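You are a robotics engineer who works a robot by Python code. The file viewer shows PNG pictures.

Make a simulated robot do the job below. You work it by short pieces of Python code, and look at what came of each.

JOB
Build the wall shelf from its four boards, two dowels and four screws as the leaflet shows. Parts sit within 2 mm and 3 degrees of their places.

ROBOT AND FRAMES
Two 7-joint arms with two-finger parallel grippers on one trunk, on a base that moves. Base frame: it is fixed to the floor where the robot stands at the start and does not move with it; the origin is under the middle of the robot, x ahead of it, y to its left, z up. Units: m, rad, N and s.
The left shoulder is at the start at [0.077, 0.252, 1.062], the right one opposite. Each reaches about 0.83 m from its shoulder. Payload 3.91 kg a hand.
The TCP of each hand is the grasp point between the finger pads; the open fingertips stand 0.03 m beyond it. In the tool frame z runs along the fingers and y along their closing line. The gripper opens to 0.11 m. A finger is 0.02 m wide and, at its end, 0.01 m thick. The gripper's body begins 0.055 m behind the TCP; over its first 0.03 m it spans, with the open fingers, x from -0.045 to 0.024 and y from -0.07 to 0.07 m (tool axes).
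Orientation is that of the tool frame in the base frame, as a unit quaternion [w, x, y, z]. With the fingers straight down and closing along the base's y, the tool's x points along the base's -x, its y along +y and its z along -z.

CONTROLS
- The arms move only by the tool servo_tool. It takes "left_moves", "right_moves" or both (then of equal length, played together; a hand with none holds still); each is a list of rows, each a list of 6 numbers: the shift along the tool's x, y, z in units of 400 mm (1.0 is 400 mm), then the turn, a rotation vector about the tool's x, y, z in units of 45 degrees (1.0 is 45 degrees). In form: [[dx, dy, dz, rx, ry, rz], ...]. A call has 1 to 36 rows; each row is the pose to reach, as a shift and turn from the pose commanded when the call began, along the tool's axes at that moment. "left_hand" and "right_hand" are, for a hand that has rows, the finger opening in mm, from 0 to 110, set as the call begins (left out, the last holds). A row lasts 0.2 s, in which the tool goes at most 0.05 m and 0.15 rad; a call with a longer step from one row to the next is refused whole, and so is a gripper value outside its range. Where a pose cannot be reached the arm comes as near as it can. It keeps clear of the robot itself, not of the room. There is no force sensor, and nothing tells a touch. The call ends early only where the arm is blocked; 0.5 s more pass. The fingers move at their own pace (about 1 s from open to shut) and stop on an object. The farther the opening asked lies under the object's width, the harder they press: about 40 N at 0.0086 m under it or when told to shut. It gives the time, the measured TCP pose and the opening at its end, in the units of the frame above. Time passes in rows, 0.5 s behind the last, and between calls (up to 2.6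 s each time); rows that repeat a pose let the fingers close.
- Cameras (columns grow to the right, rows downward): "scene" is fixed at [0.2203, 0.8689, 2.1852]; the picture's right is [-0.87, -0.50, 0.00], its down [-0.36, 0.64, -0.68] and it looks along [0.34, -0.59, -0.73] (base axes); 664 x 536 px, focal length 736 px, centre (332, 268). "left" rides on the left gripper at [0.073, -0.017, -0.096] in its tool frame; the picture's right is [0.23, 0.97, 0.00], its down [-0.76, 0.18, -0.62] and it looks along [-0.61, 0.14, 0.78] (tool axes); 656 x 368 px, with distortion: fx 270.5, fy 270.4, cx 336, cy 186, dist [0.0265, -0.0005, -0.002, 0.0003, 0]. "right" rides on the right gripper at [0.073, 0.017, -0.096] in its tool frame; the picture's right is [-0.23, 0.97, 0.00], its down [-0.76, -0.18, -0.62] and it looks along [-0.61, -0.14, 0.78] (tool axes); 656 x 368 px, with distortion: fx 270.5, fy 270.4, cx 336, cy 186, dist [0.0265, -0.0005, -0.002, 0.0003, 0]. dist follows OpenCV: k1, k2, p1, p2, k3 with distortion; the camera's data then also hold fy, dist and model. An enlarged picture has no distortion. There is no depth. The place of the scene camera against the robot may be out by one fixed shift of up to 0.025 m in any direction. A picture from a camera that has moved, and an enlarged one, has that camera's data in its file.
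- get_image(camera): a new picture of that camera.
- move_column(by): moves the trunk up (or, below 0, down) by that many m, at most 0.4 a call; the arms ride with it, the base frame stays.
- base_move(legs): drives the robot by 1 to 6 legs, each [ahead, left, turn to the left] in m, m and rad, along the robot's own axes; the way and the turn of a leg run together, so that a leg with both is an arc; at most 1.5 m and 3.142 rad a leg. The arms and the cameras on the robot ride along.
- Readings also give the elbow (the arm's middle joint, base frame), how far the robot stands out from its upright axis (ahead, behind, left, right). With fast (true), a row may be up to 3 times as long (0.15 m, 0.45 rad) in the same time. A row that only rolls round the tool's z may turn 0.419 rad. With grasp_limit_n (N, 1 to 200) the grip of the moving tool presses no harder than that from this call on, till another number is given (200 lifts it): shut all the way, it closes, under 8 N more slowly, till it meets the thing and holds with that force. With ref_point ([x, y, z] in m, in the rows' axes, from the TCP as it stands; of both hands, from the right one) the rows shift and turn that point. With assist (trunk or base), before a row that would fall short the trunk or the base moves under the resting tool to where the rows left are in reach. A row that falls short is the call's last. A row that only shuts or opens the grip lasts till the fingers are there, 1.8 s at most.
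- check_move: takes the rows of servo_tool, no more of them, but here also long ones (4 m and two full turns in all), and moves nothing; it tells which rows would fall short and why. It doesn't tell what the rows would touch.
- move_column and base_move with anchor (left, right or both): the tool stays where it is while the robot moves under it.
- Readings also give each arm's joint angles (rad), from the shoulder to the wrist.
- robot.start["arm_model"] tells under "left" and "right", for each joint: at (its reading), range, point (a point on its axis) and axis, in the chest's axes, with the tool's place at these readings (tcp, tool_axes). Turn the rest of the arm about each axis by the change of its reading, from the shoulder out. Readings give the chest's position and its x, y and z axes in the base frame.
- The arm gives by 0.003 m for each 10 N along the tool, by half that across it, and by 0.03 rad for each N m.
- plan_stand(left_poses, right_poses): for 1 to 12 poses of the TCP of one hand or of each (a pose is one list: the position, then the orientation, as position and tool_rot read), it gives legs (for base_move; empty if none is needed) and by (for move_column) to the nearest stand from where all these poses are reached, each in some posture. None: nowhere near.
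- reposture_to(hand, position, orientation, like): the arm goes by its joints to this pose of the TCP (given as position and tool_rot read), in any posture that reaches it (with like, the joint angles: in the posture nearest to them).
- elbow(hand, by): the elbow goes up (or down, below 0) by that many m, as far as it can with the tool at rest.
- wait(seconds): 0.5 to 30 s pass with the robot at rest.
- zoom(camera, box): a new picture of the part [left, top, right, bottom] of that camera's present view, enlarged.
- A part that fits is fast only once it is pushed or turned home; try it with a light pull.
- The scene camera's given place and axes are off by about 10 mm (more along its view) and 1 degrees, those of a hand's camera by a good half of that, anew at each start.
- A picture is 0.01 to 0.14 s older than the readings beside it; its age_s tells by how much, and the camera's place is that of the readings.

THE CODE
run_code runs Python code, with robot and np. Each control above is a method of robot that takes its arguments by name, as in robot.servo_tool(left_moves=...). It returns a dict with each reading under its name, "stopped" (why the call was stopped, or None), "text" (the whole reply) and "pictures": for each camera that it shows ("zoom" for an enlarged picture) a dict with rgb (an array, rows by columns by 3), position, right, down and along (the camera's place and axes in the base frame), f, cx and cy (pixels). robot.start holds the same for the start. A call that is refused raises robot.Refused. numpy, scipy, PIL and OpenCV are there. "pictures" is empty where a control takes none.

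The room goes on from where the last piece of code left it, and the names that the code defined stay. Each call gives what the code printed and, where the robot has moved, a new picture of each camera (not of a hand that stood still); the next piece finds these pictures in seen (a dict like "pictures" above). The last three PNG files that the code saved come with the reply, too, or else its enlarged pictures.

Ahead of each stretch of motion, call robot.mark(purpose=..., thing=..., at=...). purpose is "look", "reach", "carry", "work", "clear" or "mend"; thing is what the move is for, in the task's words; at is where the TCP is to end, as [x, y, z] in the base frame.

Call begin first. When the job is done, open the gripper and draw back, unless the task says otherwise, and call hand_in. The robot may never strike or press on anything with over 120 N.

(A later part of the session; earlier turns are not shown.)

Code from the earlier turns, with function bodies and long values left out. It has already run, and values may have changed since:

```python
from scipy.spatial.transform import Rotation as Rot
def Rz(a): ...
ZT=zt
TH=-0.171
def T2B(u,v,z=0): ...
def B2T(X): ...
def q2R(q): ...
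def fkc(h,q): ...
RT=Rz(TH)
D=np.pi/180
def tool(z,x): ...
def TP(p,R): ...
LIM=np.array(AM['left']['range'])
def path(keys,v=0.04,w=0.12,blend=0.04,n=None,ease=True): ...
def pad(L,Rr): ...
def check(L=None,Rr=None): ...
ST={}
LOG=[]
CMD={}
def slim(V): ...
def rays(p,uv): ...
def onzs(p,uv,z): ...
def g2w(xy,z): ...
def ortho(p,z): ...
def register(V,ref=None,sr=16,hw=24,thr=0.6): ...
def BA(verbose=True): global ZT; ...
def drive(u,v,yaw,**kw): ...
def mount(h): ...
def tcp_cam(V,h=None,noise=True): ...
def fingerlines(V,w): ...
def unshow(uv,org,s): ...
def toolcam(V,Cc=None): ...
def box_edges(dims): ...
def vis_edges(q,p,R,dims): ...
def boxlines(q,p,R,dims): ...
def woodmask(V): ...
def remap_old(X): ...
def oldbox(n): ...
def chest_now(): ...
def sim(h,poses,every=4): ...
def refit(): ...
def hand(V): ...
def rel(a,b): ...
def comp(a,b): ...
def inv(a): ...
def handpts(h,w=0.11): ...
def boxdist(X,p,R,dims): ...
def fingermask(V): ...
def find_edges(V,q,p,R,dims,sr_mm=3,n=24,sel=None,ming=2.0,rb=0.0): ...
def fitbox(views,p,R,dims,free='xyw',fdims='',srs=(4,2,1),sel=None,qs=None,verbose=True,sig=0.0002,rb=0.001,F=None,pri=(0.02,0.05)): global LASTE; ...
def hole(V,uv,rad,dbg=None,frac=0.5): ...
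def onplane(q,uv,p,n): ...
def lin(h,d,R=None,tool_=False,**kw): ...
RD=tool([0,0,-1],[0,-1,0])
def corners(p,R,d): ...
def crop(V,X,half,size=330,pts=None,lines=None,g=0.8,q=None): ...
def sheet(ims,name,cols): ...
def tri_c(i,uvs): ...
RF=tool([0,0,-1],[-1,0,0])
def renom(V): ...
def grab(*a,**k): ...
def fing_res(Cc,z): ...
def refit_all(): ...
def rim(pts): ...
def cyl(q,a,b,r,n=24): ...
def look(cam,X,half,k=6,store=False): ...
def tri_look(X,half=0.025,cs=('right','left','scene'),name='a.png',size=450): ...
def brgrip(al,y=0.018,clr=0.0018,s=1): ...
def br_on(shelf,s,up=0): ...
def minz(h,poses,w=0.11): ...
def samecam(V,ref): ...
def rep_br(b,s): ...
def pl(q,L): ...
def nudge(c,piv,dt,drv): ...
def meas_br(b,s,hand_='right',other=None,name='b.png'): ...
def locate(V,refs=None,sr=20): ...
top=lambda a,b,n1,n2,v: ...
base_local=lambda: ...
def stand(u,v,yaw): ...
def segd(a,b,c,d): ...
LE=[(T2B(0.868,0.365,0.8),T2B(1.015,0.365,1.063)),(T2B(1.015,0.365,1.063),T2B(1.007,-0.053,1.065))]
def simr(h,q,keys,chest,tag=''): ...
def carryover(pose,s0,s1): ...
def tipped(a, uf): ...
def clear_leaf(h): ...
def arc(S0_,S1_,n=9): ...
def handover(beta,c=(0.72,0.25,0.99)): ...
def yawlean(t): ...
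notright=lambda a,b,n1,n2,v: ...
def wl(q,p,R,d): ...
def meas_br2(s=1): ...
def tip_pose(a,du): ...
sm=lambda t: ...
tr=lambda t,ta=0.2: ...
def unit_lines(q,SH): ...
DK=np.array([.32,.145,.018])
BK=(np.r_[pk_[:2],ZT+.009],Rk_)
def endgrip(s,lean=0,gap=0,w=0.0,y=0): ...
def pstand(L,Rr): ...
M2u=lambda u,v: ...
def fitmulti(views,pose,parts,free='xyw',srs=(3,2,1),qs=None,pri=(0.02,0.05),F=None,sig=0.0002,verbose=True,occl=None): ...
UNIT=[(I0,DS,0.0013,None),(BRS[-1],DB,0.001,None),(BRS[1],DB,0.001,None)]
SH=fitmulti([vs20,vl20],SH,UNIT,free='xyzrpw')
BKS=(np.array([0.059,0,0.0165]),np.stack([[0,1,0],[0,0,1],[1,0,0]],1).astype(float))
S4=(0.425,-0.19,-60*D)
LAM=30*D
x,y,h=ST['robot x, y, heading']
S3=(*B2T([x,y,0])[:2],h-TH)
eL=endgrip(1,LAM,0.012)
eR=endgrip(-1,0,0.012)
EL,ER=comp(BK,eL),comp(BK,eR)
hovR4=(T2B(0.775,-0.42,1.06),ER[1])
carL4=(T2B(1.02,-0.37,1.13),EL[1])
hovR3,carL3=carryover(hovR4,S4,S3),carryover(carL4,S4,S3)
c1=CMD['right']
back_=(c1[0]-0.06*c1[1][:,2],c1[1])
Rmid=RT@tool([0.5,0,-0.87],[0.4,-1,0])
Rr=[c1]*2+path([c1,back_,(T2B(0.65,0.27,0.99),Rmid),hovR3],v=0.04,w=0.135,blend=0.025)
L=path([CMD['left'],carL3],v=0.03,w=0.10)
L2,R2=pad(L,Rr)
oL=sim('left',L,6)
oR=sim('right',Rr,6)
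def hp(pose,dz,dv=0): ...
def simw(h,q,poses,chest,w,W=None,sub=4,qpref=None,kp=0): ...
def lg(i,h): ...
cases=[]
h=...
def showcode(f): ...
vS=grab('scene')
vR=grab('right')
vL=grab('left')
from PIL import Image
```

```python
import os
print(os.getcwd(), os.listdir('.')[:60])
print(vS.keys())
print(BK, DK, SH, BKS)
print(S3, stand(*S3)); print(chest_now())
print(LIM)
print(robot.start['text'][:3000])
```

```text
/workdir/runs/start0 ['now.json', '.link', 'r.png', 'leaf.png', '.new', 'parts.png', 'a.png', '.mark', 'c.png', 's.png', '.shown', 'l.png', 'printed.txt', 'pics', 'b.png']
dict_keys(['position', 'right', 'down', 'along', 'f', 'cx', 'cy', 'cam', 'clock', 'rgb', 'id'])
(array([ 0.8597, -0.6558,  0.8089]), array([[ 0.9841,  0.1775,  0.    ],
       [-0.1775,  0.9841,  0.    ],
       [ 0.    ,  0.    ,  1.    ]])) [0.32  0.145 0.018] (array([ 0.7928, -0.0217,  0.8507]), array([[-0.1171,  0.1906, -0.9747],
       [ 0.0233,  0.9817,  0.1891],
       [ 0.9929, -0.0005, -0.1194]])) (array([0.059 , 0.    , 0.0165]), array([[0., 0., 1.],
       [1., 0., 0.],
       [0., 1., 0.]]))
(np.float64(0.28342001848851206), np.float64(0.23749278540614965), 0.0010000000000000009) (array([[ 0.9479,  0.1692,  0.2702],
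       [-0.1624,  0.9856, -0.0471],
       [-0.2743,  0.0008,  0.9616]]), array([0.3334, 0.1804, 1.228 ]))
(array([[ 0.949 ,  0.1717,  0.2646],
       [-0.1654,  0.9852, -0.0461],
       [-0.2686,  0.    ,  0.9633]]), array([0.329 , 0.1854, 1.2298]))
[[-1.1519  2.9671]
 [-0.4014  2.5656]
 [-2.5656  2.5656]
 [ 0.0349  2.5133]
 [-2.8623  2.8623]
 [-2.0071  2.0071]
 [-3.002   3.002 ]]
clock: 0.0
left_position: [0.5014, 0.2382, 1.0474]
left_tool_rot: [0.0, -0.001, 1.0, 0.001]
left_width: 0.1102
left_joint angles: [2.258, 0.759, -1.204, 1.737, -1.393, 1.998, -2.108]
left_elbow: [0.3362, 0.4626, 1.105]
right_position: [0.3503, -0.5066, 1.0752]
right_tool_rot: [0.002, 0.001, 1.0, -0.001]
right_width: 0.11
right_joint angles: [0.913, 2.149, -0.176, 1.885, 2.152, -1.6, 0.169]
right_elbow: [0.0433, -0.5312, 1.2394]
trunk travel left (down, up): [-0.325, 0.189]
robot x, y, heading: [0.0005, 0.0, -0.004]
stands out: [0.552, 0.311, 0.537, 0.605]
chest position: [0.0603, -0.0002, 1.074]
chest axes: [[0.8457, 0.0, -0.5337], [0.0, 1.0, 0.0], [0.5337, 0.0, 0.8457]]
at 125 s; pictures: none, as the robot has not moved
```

View /workdir/runs/start0/s.png

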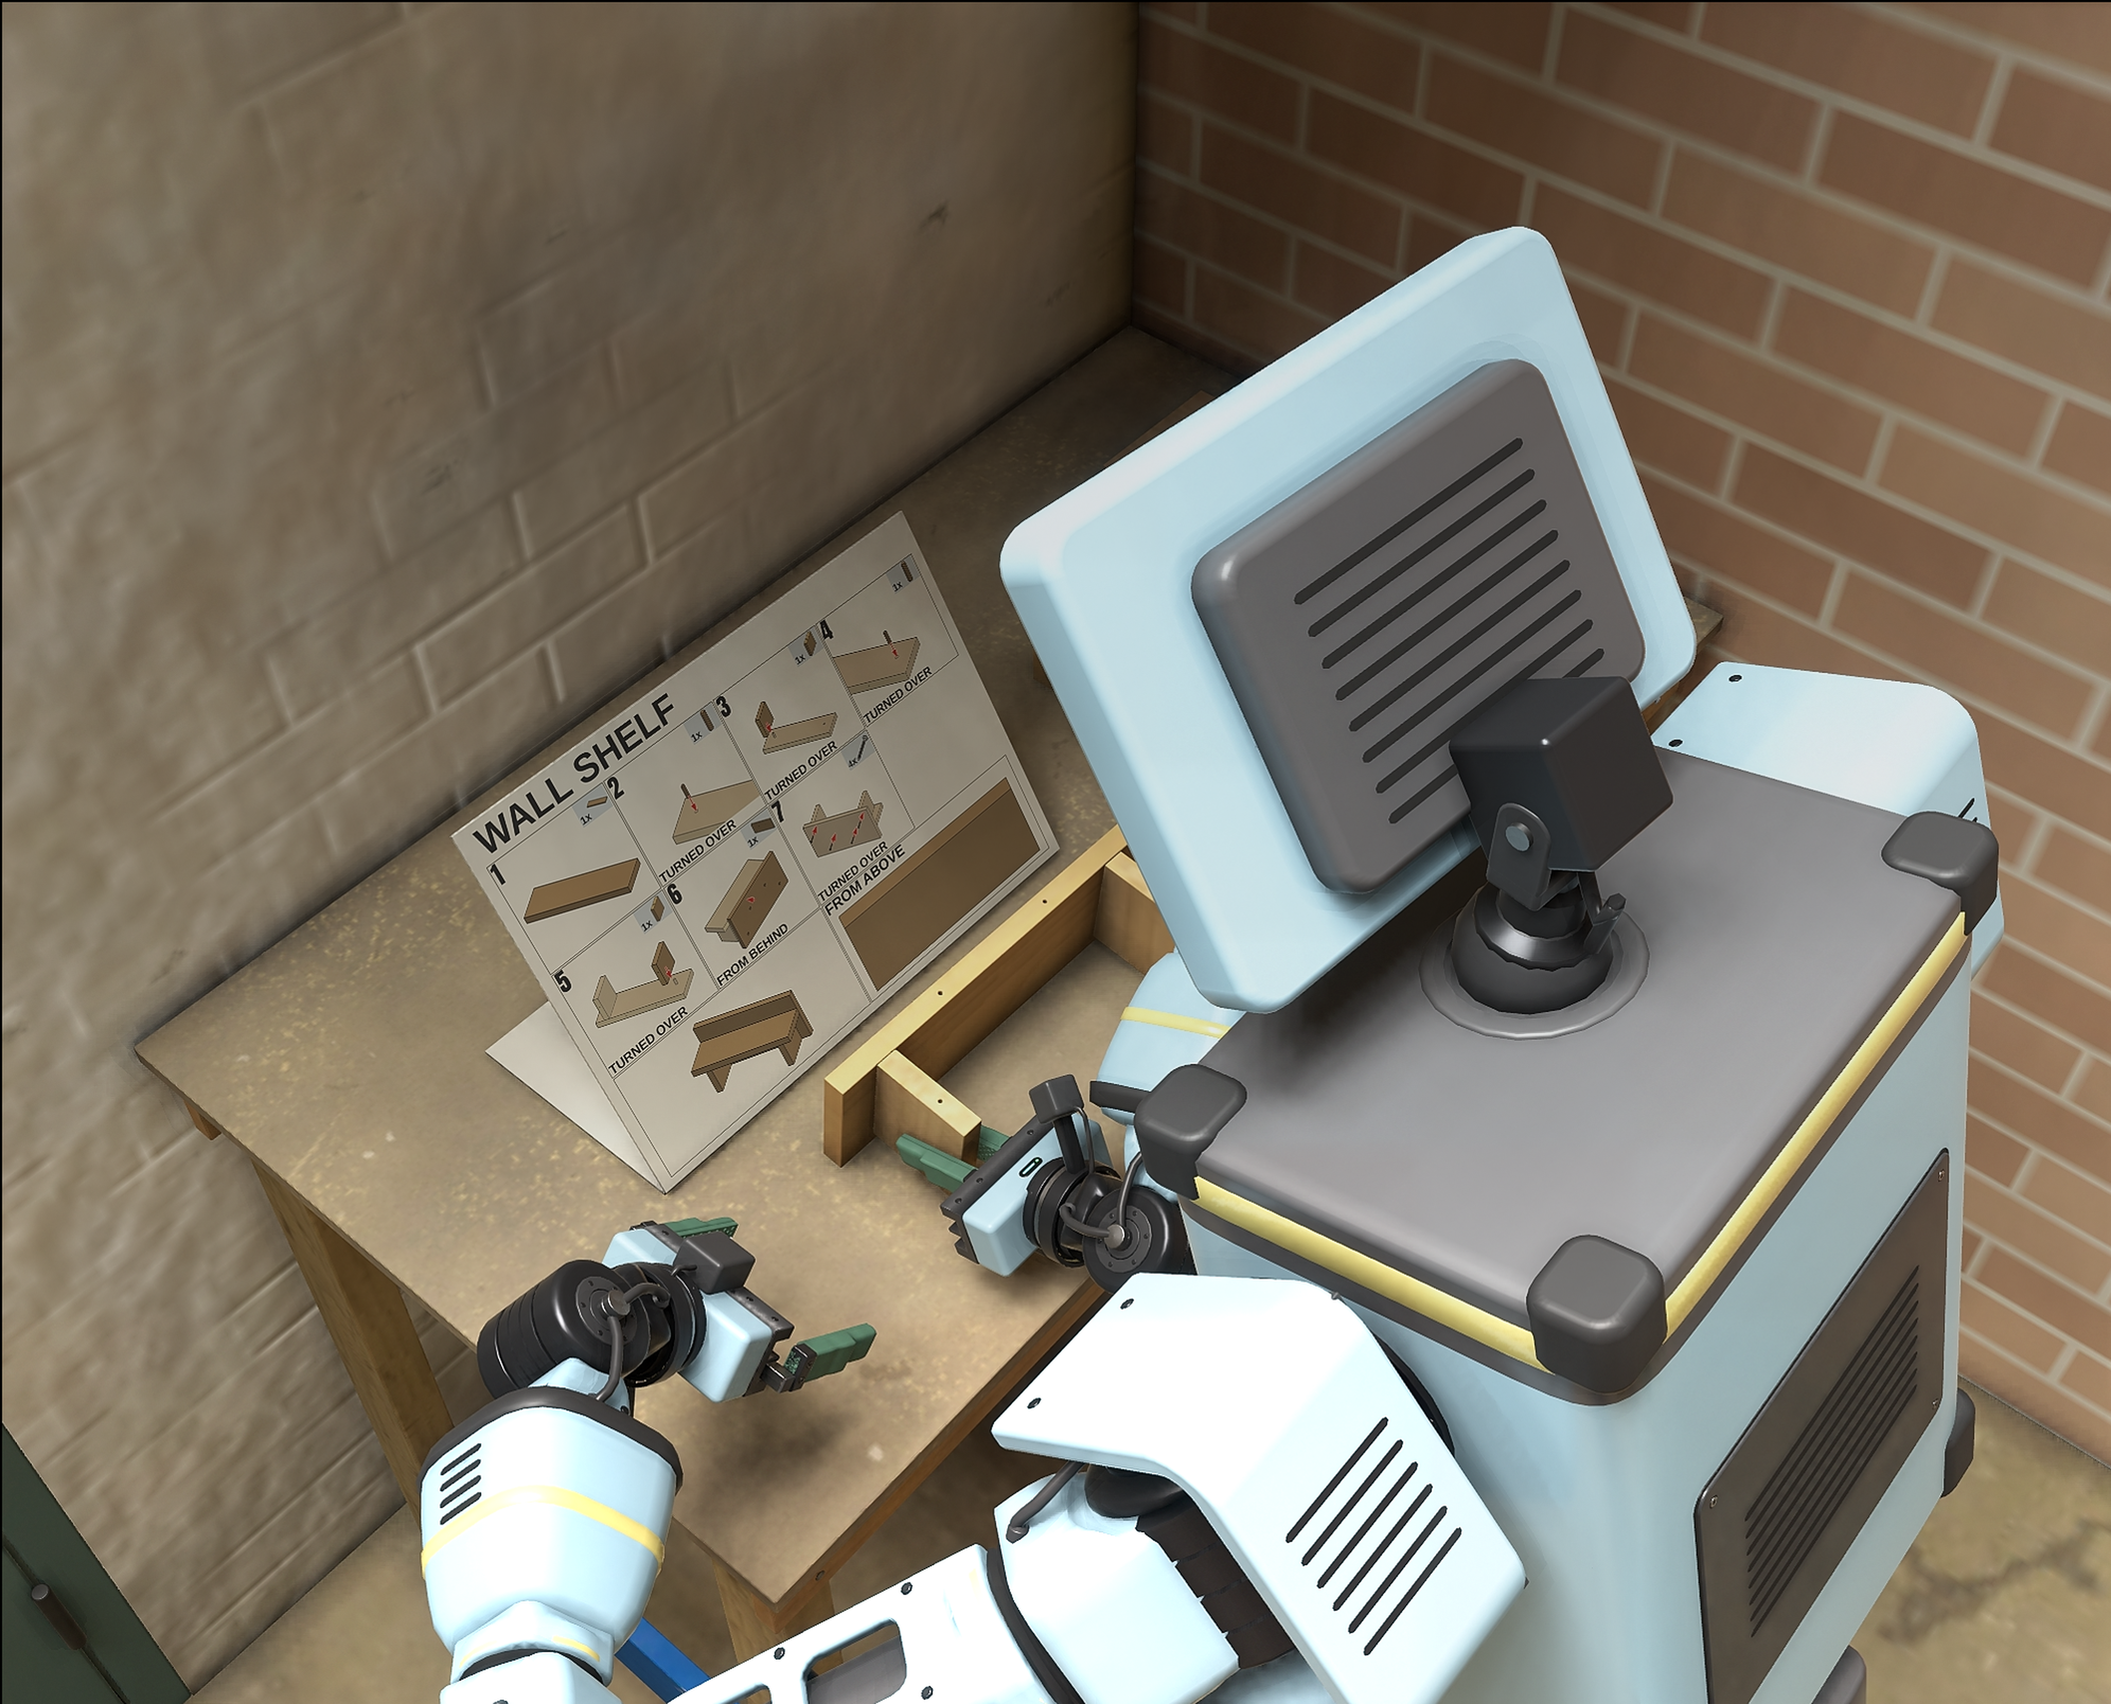

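View /workdir/runs/start0/l.png

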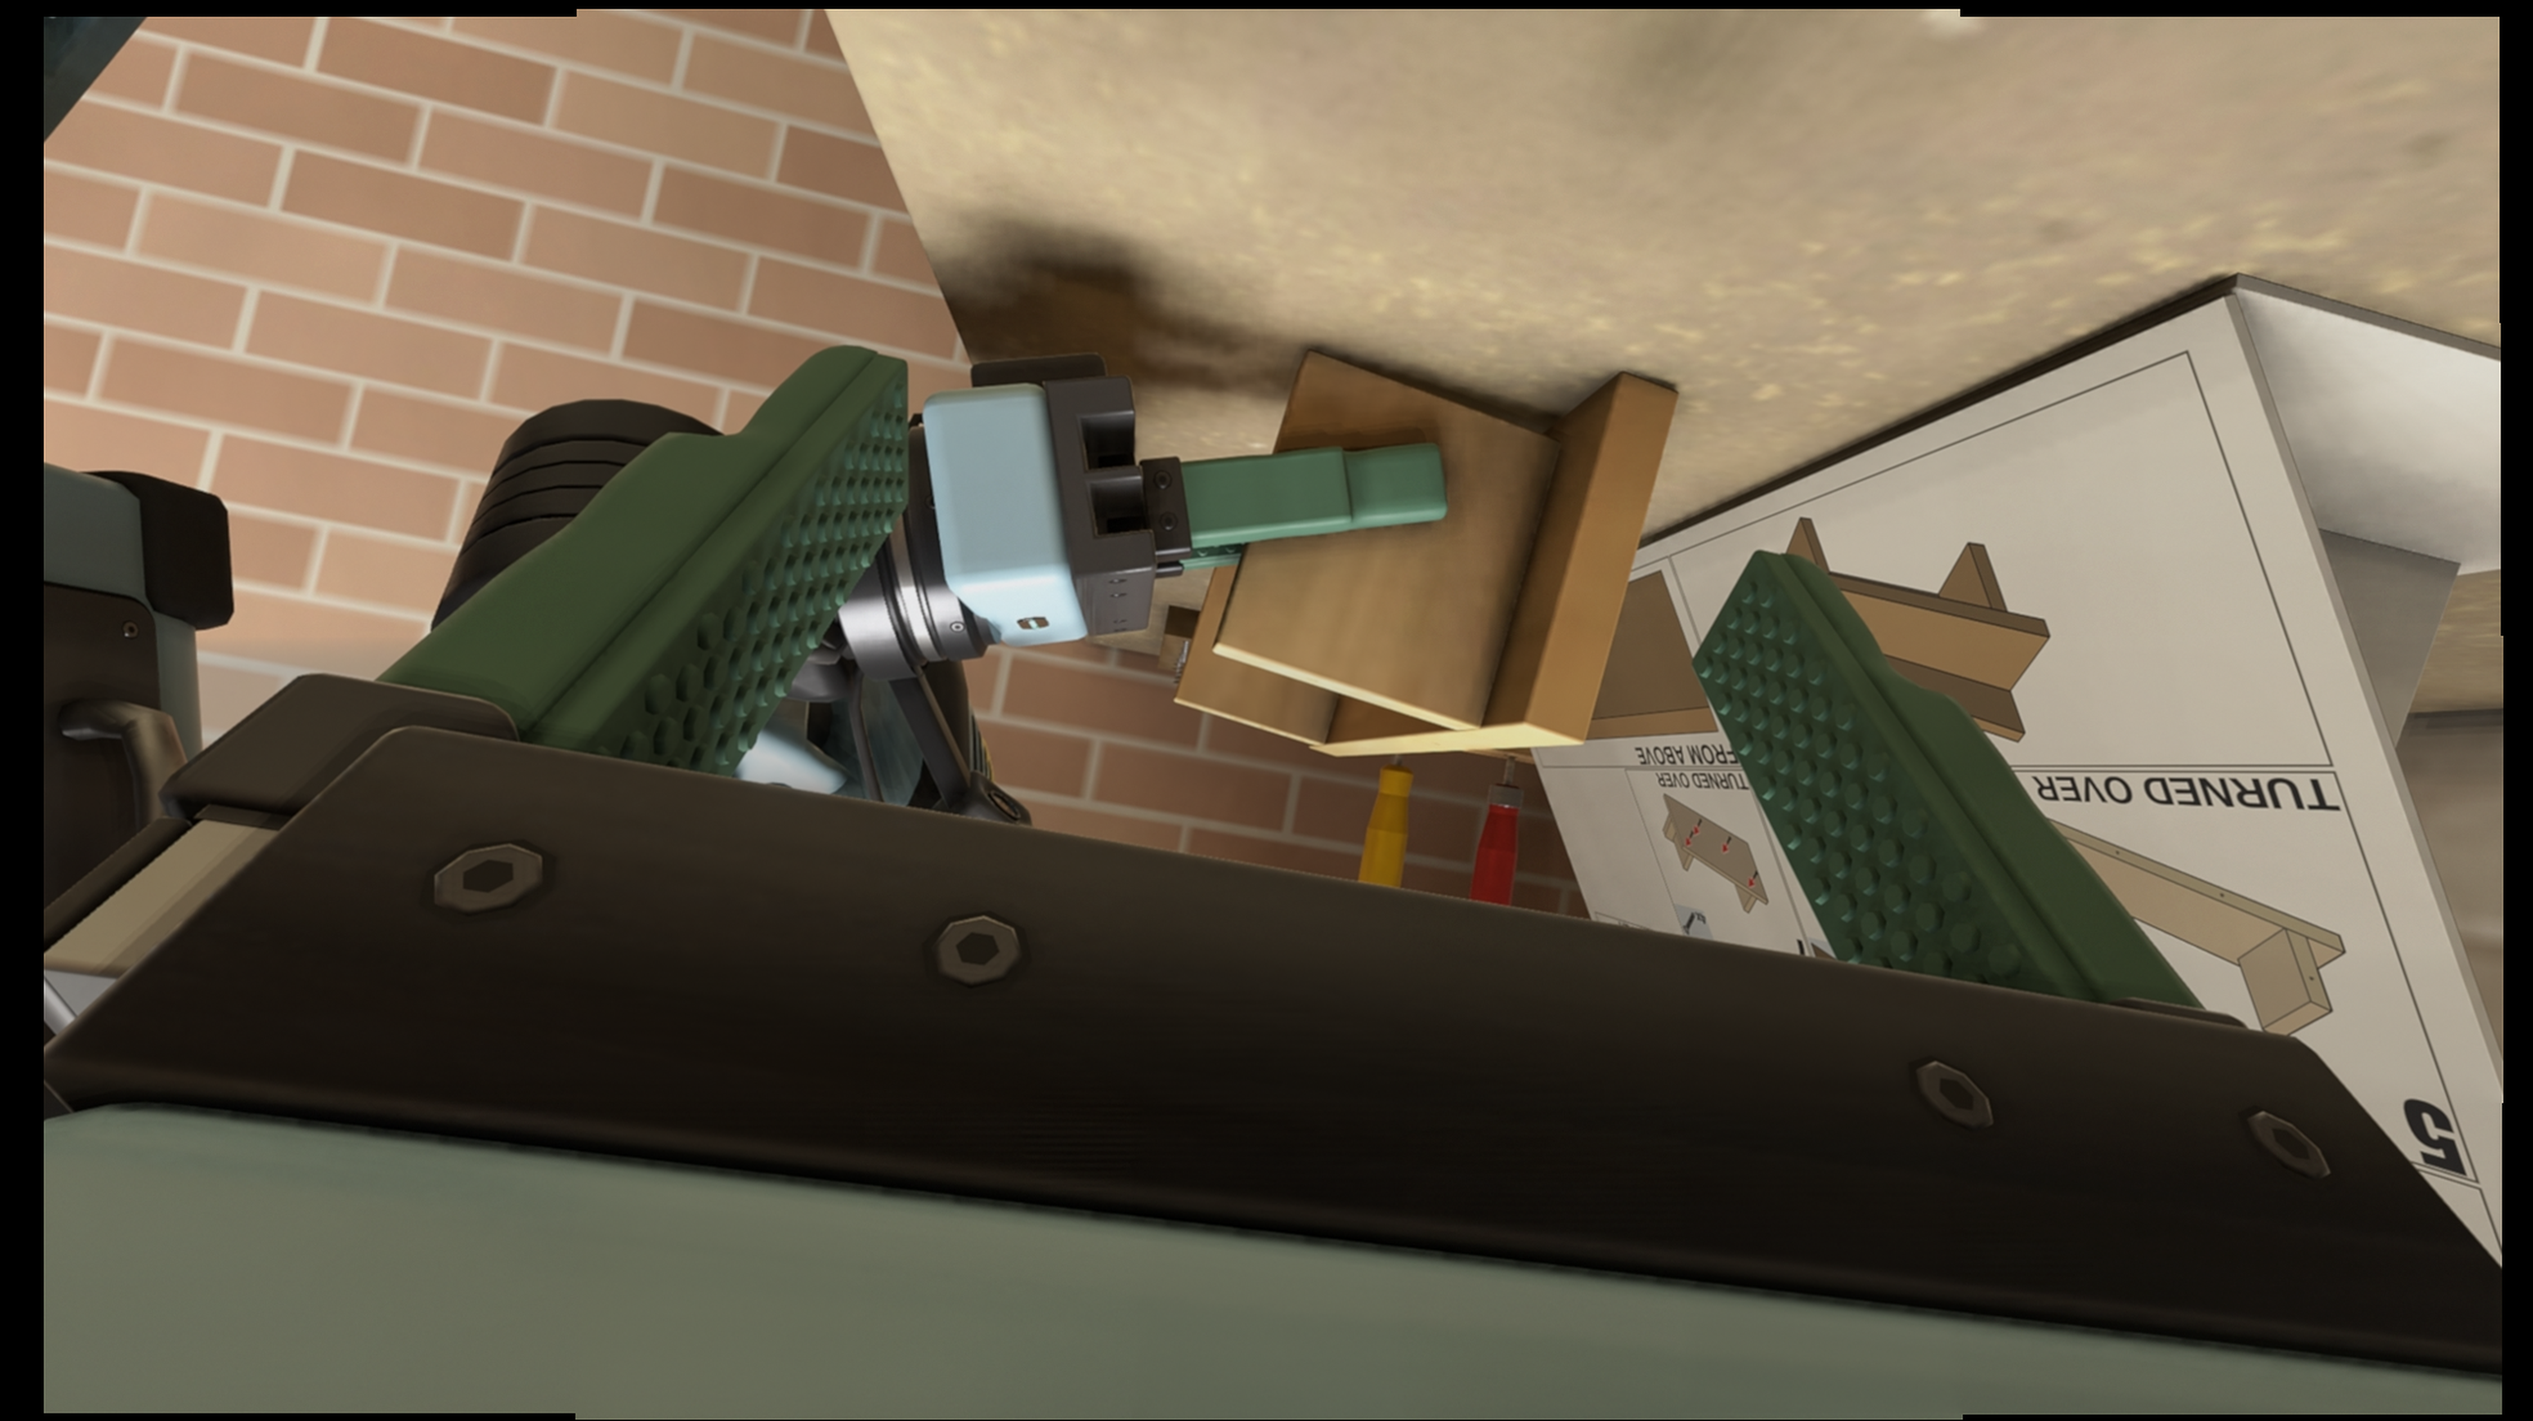

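View /workdir/runs/start0/r.png

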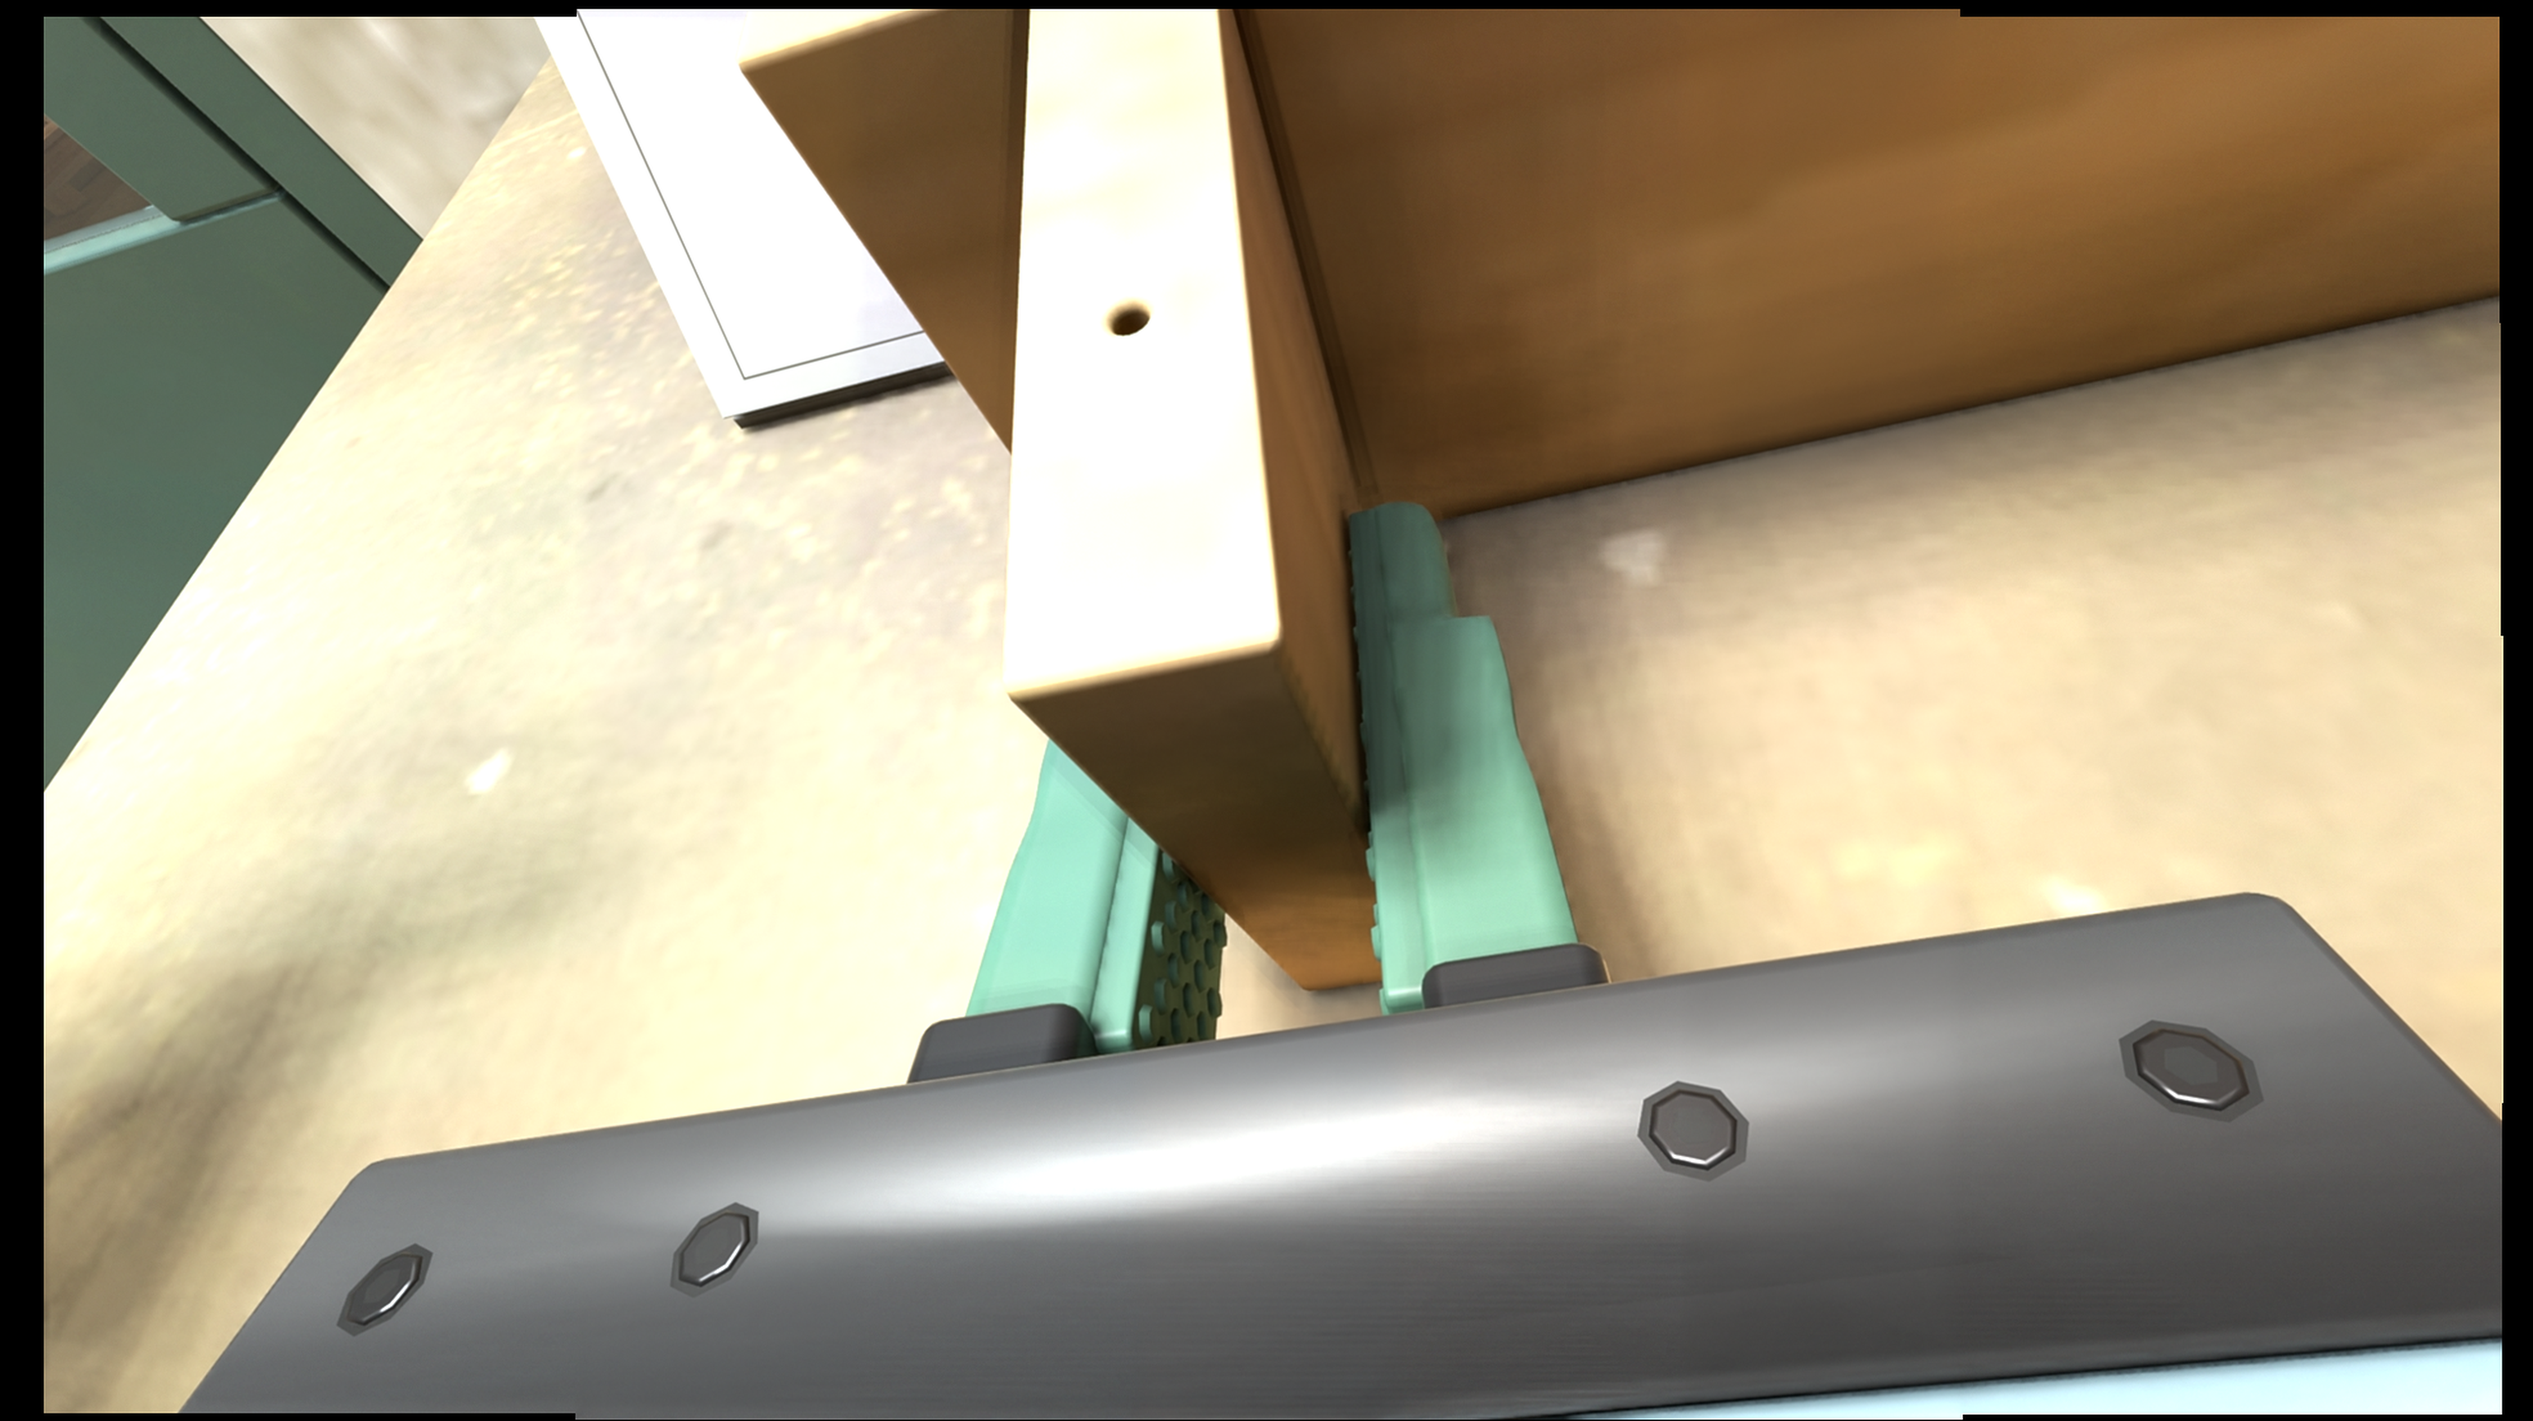

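View /workdir/runs/start0/leaf.png

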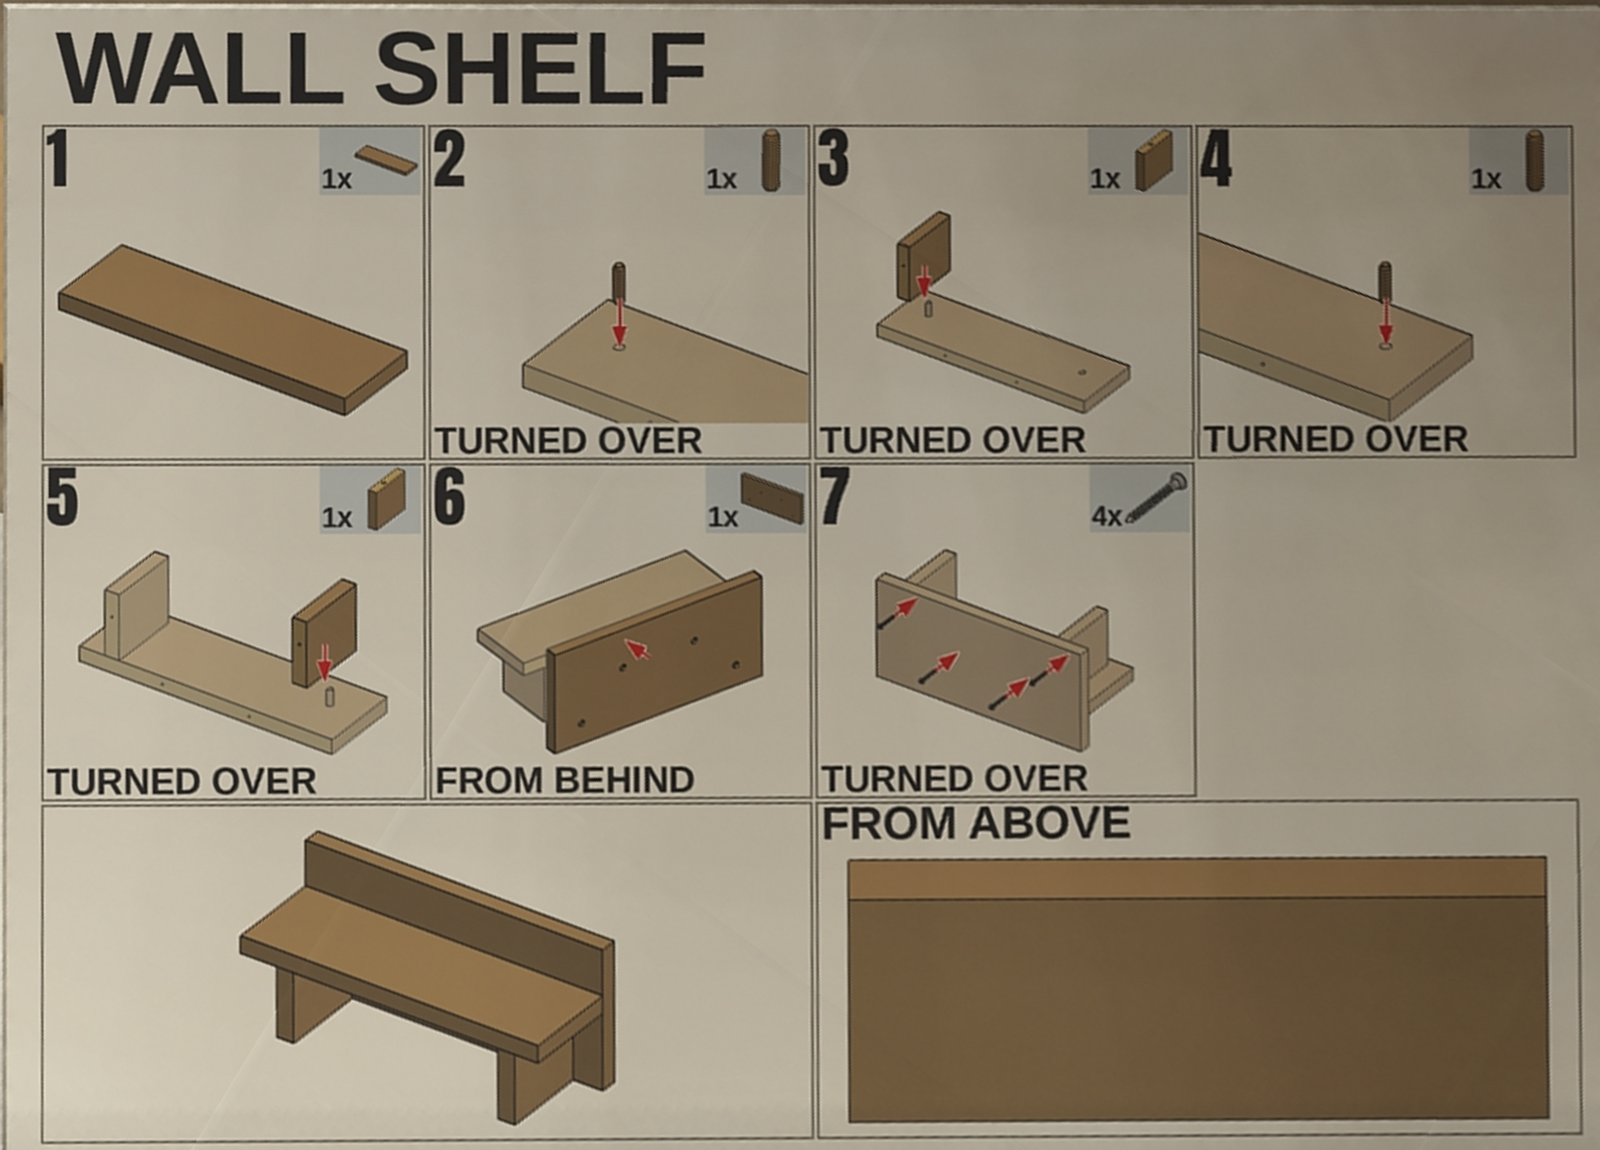

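View /workdir/runs/start0/parts.png

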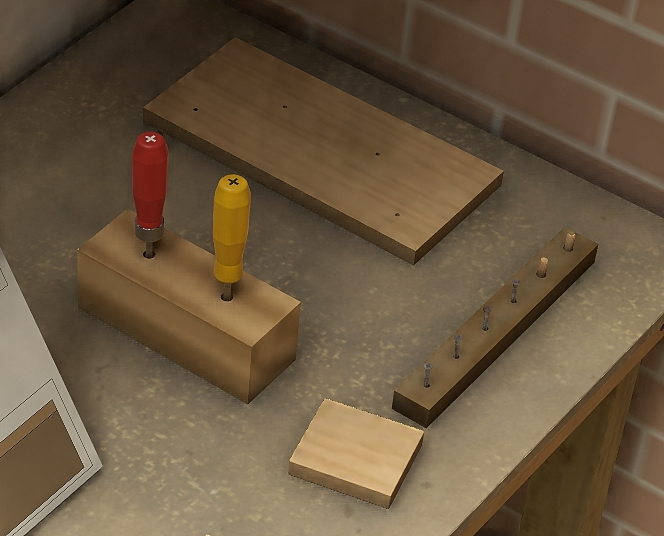

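```python
q0R=np.array(ST['right_joint angles']); q0L=np.array(ST['left_joint angles'])
o=simw('right',q0R,[CMD['right']],chest_now(),0.0)
print(o)
print(fkc('right',q0R)[2])
print(ST['right_elbow'],ST['left_elbow'],q0L)
print(LE)
print(RF,RD,D)
print(TP((0.8,0,0.9),RD))
print(handpts('right').shape)
print(B2T(np.array([0.8597,-0.6558,0.8089])))
print(arc(S3,(0.43,-0.02,-0.5),3))
print(carryover(CMD['right'],S3,S3))
print(UNIT)
```

```text
[(array([ 1.4238,  0.0623, -2.2146,  1.7014, -0.1111, -1.7208, -0.9349]), np.float64(1.3503470205919387e-14), 0, array([[ 0.3167,  0.0028,  1.2244],
       [ 0.3047, -0.0662,  1.2244],
       [ 0.3933, -0.0879,  1.1839],
       [ 0.5983, -0.114 ,  1.0722],
       [ 0.6074, -0.0346,  1.0077],
       [ 0.5711,  0.1413,  0.9008],
       [ 0.6225,  0.1317,  0.8836]]))]
[[ 0.02   -0.182   0.    ]
 [ 0.02   -0.252   0.    ]
 [ 0.1186 -0.2581 -0.0148]
 [ 0.3472 -0.2483 -0.0673]
 [ 0.3601 -0.1683 -0.1306]
 [ 0.3251 -0.0011 -0.2509]
 [ 0.3801 -0.0018 -0.2534]]
[0.5979, -0.1133, 1.0726] [0.5886, 0.6661, 1.0932] [ 1.077  1.002 -1.159  1.843 -1.293  0.909  2.056]
[(array([0.9175, 0.212 , 0.8   ]), array([1.0623, 0.187 , 1.063 ])), (array([1.0623, 0.187 , 1.063 ]), array([ 0.9833, -0.2236,  1.065 ]))]
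[[-1.  0.  0.]
 [ 0.  1.  0.]
 [ 0.  0. -1.]] [[ 0. -1.  0.]
 [-1. -0.  0.]
 [ 0. -0. -1.]] 0.017453292519943295
(array([ 0.7883, -0.1361,  0.9   ]), array([[-0.1702, -0.9854,  0.    ],
       [-0.9854,  0.1702,  0.    ],
       [ 0.    ,  0.    , -1.    ]]))
(105, 3)
[ 0.9588 -0.4999  0.8089]
[(np.float64(0.28342001848851206), np.float64(0.23749278540614965), np.float64(0.0010000000000000009)), (np.float64(0.37292035062993845), np.float64(0.11797426888166497), np.float64(-0.2495)), (np.float64(0.42999999999999994), np.float64(-0.019999999999999962), np.float64(-0.5))]
(array([0.7484, 0.1081, 0.8413]), array([[ 0.3083, -0.1842,  0.9333],
       [-0.0576, -0.9829, -0.175 ],
       [ 0.9495,  0.0002, -0.3137]]))
[((array([0., 0., 0.]), array([[1., 0., 0.],
       [0., 1., 0.],
       [0., 0., 1.]])), array([0.1  , 0.32 , 0.018]), 0.0013, None), ((array([ 0.005, -0.119,  0.049]), array([[ 1.,  0.,  0.],
       [ 0.,  0., -1.],
       [ 0.,  1.,  0.]])), array([0.09 , 0.08 , 0.018]), 0.001, None), ((array([0.005, 0.119, 0.049]), array([[ 1.,  0.,  0.],
       [ 0.,  0., -1.],
       [ 0.,  1.,  0.]])), array([0.09 , 0.08 , 0.018]), 0.001, None)]
at 125 s; pictures: none, as the robot has not moved
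```

```python
I3=np.eye(3)
_le=np.array([0.145,0,0.265]); _le/=np.linalg.norm(_le)
OBS={'block':(np.array([0.905,-0.223,0.835]),I3,np.array([0.19,0.07,0.07])),
     'rack':(np.array([0.693,-0.3995,0.8114]),I3,np.array([0.036,0.27,0.023])),
     'screws':(np.array([0.694,-0.355,0.834]),I3,np.array([0.01,0.145,0.023])),
     'yel':(np.array([0.8639,-0.2273,0.933]),I3,np.array([0.03,0.03,0.126])),
     'red':(np.array([0.9497,-0.2267,0.933]),I3,np.array([0.03,0.03,0.126])),
     'leaf':(np.array([0.9375,0.156,0.9325]),np.stack([np.cross([0,1,0],_le),[0,1,0],_le],1),np.array([0.006,0.42,0.305]))}
def bd(X,p,R,d):
    e=np.abs((X-p)@R)-d/2
    return np.linalg.norm(np.maximum(e,0),axis=1)+np.minimum(e.max(1),0)
def armballs(pts):
    P=[];r=[]
    for a,b,r0,r1 in ((1,3,0.07,0.073),(3,5,0.07,0.06),(5,6,0.06,0.05)):
        for t in np.linspace(0,1,7): P.append(pts[a]*(1-t)+pts[b]*t); r.append(r0*(1-t)+r1*t)
    return np.array(P),np.array(r)
def body(h,o,pose,w):
    P,r=armballs(o[3]); H=handpts(h,w)@pose[1].T+pose[0]
    return np.r_[P,H]@RT,np.r_[r,np.zeros(len(H))]
def clr(P,r,unit=True):
    c={k:float((bd(P,*b)-r).min()) for k,b in OBS.items()}
    c['wall']=float((P[:,1]-r+0.625).min())
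    if unit: c['unit']=float(min((bd(P@RT.T,*comp(SH,l),d)-r).min() for l,d,_,_ in UNIT))
    return c
def mins(cs): return {k:round(min(c[k] for c in cs),3) for k in cs[0]}
def simc(h,q,poses,S,w=0.11,ww=0.01,unit=True):
    o=simw(h,q,poses,stand(*S),ww)
    cs=[clr(*body(h,a,p,w),unit) for a,p in zip(o,poses)]
    return o,mins(cs)
def info(o): 
    q=o[-1][0]; m=min(min((a[0]-LIM[:,0]).min(),(LIM[:,1]-a[0]).min()) for a in o)
    return 'q %s elb %s reach %.3f err %.4f limmargin %.2f'%(np.round(q,2),B2T(o[-1][3][3]).round(3),max(np.linalg.norm(a[3][5]-a[3][1]) for a in o),max(a[1] for a in o),m)
def walkc(h,o,pose,s0,s1,w=0.11):
    P,r=body(h,o,pose,w); cs=[]
    for s in arc(s0,s1,15):
        Q=(P-[s0[0],s0[1],0])@Rz(s[2]-s0[2]).T+[s[0],s[1],0]
        cs.append(clr(Q,r))
    return mins(cs)
ZF=ZT+0.018+0.03
def planR(S5,dv=0.09,verbose=True):
    hov=TP((0.80,-0.43,1.06),RD); hov3=carryover(hov,S5,S3)
    p,R=CMD['right']; k1=(p-0.065*R[:,2],R)
    k2=(k1[0]+np.array([0,-0.03,0.12]),Rot.from_rotvec(0.3*Rot.from_matrix(hov3[1]@R.T).as_rotvec()).as_matrix()@R)
    A=path([CMD['right'],k1,k2,hov3])
    oA,cA=simc('right',q0R,A,S3,0.06)
    cW=walkc('right',oA[-1],hov3,S3,S5,0.09)
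    B=path([hov,TP((0.87,-0.47,0.90),RD),TP((0.87,-0.47,ZF),RD)])
    oB,cB=simc('right',oA[-1][0],B,S5,0.09)
    Cc=path([B[-1],TP((0.795,-0.47+dv,ZF),RD)])+path([TP((0.795,-0.47+dv,ZF),RD),TP((0.79,-0.47+dv,ZF+0.02),RD),TP((0.785,-0.595+dv,ZF+0.02),RD),TP((0.785,-0.59+dv,ZT+0.032),RD)])
    oC,cC=simc('right',oB[-1][0],Cc,S5,0.1)
    if verbose:
        print('A',len(A),info(oA),cA); print('W',cW); print('B',info(oB),cB); print('C',info(oC),cC)
    return oC
for S5 in [(0.43,0.0,-30*D),(0.43,0.03,-35*D),(0.45,0.0,-25*D)]:
    print(S5); planR(S5)
```

```text
(0.43, 0.0, -0.5235987755982988)
A 17 q [ 1.64  0.54 -1.17  1.51  1.37 -1.85 -1.19] elb [ 0.613 -0.165  1.172] reach 0.507 err 0.0108 limmargin 0.00 {'block': 0.247, 'rack': 0.272, 'screws': 0.264, 'yel': 0.208, 'red': 0.237, 'leaf': 0.113, 'wall': 0.386, 'unit': 0.013}
W {'block': 0.16, 'rack': 0.21, 'screws': 0.19, 'yel': 0.034, 'red': 0.052, 'leaf': 0.085, 'wall': 0.039, 'unit': 0.129}
B q [ 1.45  0.25 -1.32  0.78  1.2  -1.4  -1.58] elb [ 0.57  -0.439  1.102] reach 0.615 err 0.0000 limmargin 0.18 {'block': 0.17, 'rack': 0.099, 'screws': 0.113, 'yel': 0.168, 'red': 0.171, 'leaf': 0.358, 'wall': 0.04, 'unit': 0.379}
C q [ 1.36  0.57 -1.34  1.21  1.2  -1.39 -1.47] elb [ 0.484 -0.503  1.089] reach 0.606 err 0.0000 limmargin 0.50 {'block': 0.084, 'rack': 0.011, 'screws': 0.028, 'yel': 0.093, 'red': 0.116, 'leaf': 0.285, 'wall': 0.026, 'unit': 0.289}
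(0.43, 0.03, -0.6108652381980153)
A 17 q [ 1.66  0.42 -1.17  1.33  1.32 -1.84 -1.35] elb [ 0.629 -0.128  1.176] reach 0.542 err 0.0084 limmargin 0.00 {'block': 0.247, 'rack': 0.272, 'screws': 0.265, 'yel': 0.208, 'red': 0.241, 'leaf': 0.086, 'wall': 0.412, 'unit': 0.013}
W {'block': 0.16, 'rack': 0.21, 'screws': 0.19, 'yel': 0.038, 'red': 0.039, 'leaf': 0.058, 'wall': 0.084, 'unit': 0.129}
B q [ 1.52 -0.04 -1.29  0.24  1.2  -1.32 -1.9 ] elb [ 0.595 -0.344  1.124] reach 0.643 err 0.0060 limmargin 0.00 {'block': 0.17, 'rack': 0.099, 'screws': 0.113, 'yel': 0.139, 'red': 0.171, 'leaf': 0.351, 'wall': 0.057, 'unit': 0.32}
C q [ 1.4   0.4  -1.32  0.95  1.19 -1.38 -1.65] elb [ 0.488 -0.449  1.09 ] reach 0.640 err 0.0000 limmargin 0.35 {'block': 0.084, 'rack': 0.011, 'screws': 0.028, 'yel': 0.093, 'red': 0.116, 'leaf': 0.285, 'wall': 0.026, 'unit': 0.289}
(0.45, 0.0, -0.4363323129985824)
A 18 q [ 1.64  0.75 -1.2   1.71  1.45 -1.82 -1.09] elb [ 0.577 -0.223  1.179] reach 0.466 err 0.0130 limmargin 0.00 {'block': 0.233, 'rack': 0.272, 'screws': 0.265, 'yel': 0.189, 'red': 0.217, 'leaf': 0.127, 'wall': 0.329, 'unit': 0.011}
W {'block': 0.16, 'rack': 0.21, 'screws': 0.19, 'yel': 0.034, 'red': 0.072, 'leaf': 0.118, 'wall': 0.011, 'unit': 0.132}
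B q [ 1.42  0.51 -1.36  1.11  1.24 -1.4  -1.42] elb [ 0.568 -0.487  1.1  ] reach 0.576 err 0.0000 limmargin 0.21 {'block': 0.17, 'rack': 0.099, 'screws': 0.113, 'yel': 0.168, 'red': 0.171, 'leaf': 0.358, 'wall': 0.011, 'unit': 0.379}
C q [ 1.33  0.78 -1.38  1.42  1.23 -1.35 -1.36] elb [ 0.488 -0.534  1.1  ] reach 0.568 err 0.0000 limmargin 0.54 {'block': 0.084, 'rack': 0.011, 'screws': 0.028, 'yel': 0.093, 'red': 0.116, 'leaf': 0.285, 'wall': 0.012, 'unit': 0.289}
at 125 s; pictures: none, as the robot has not moved
```

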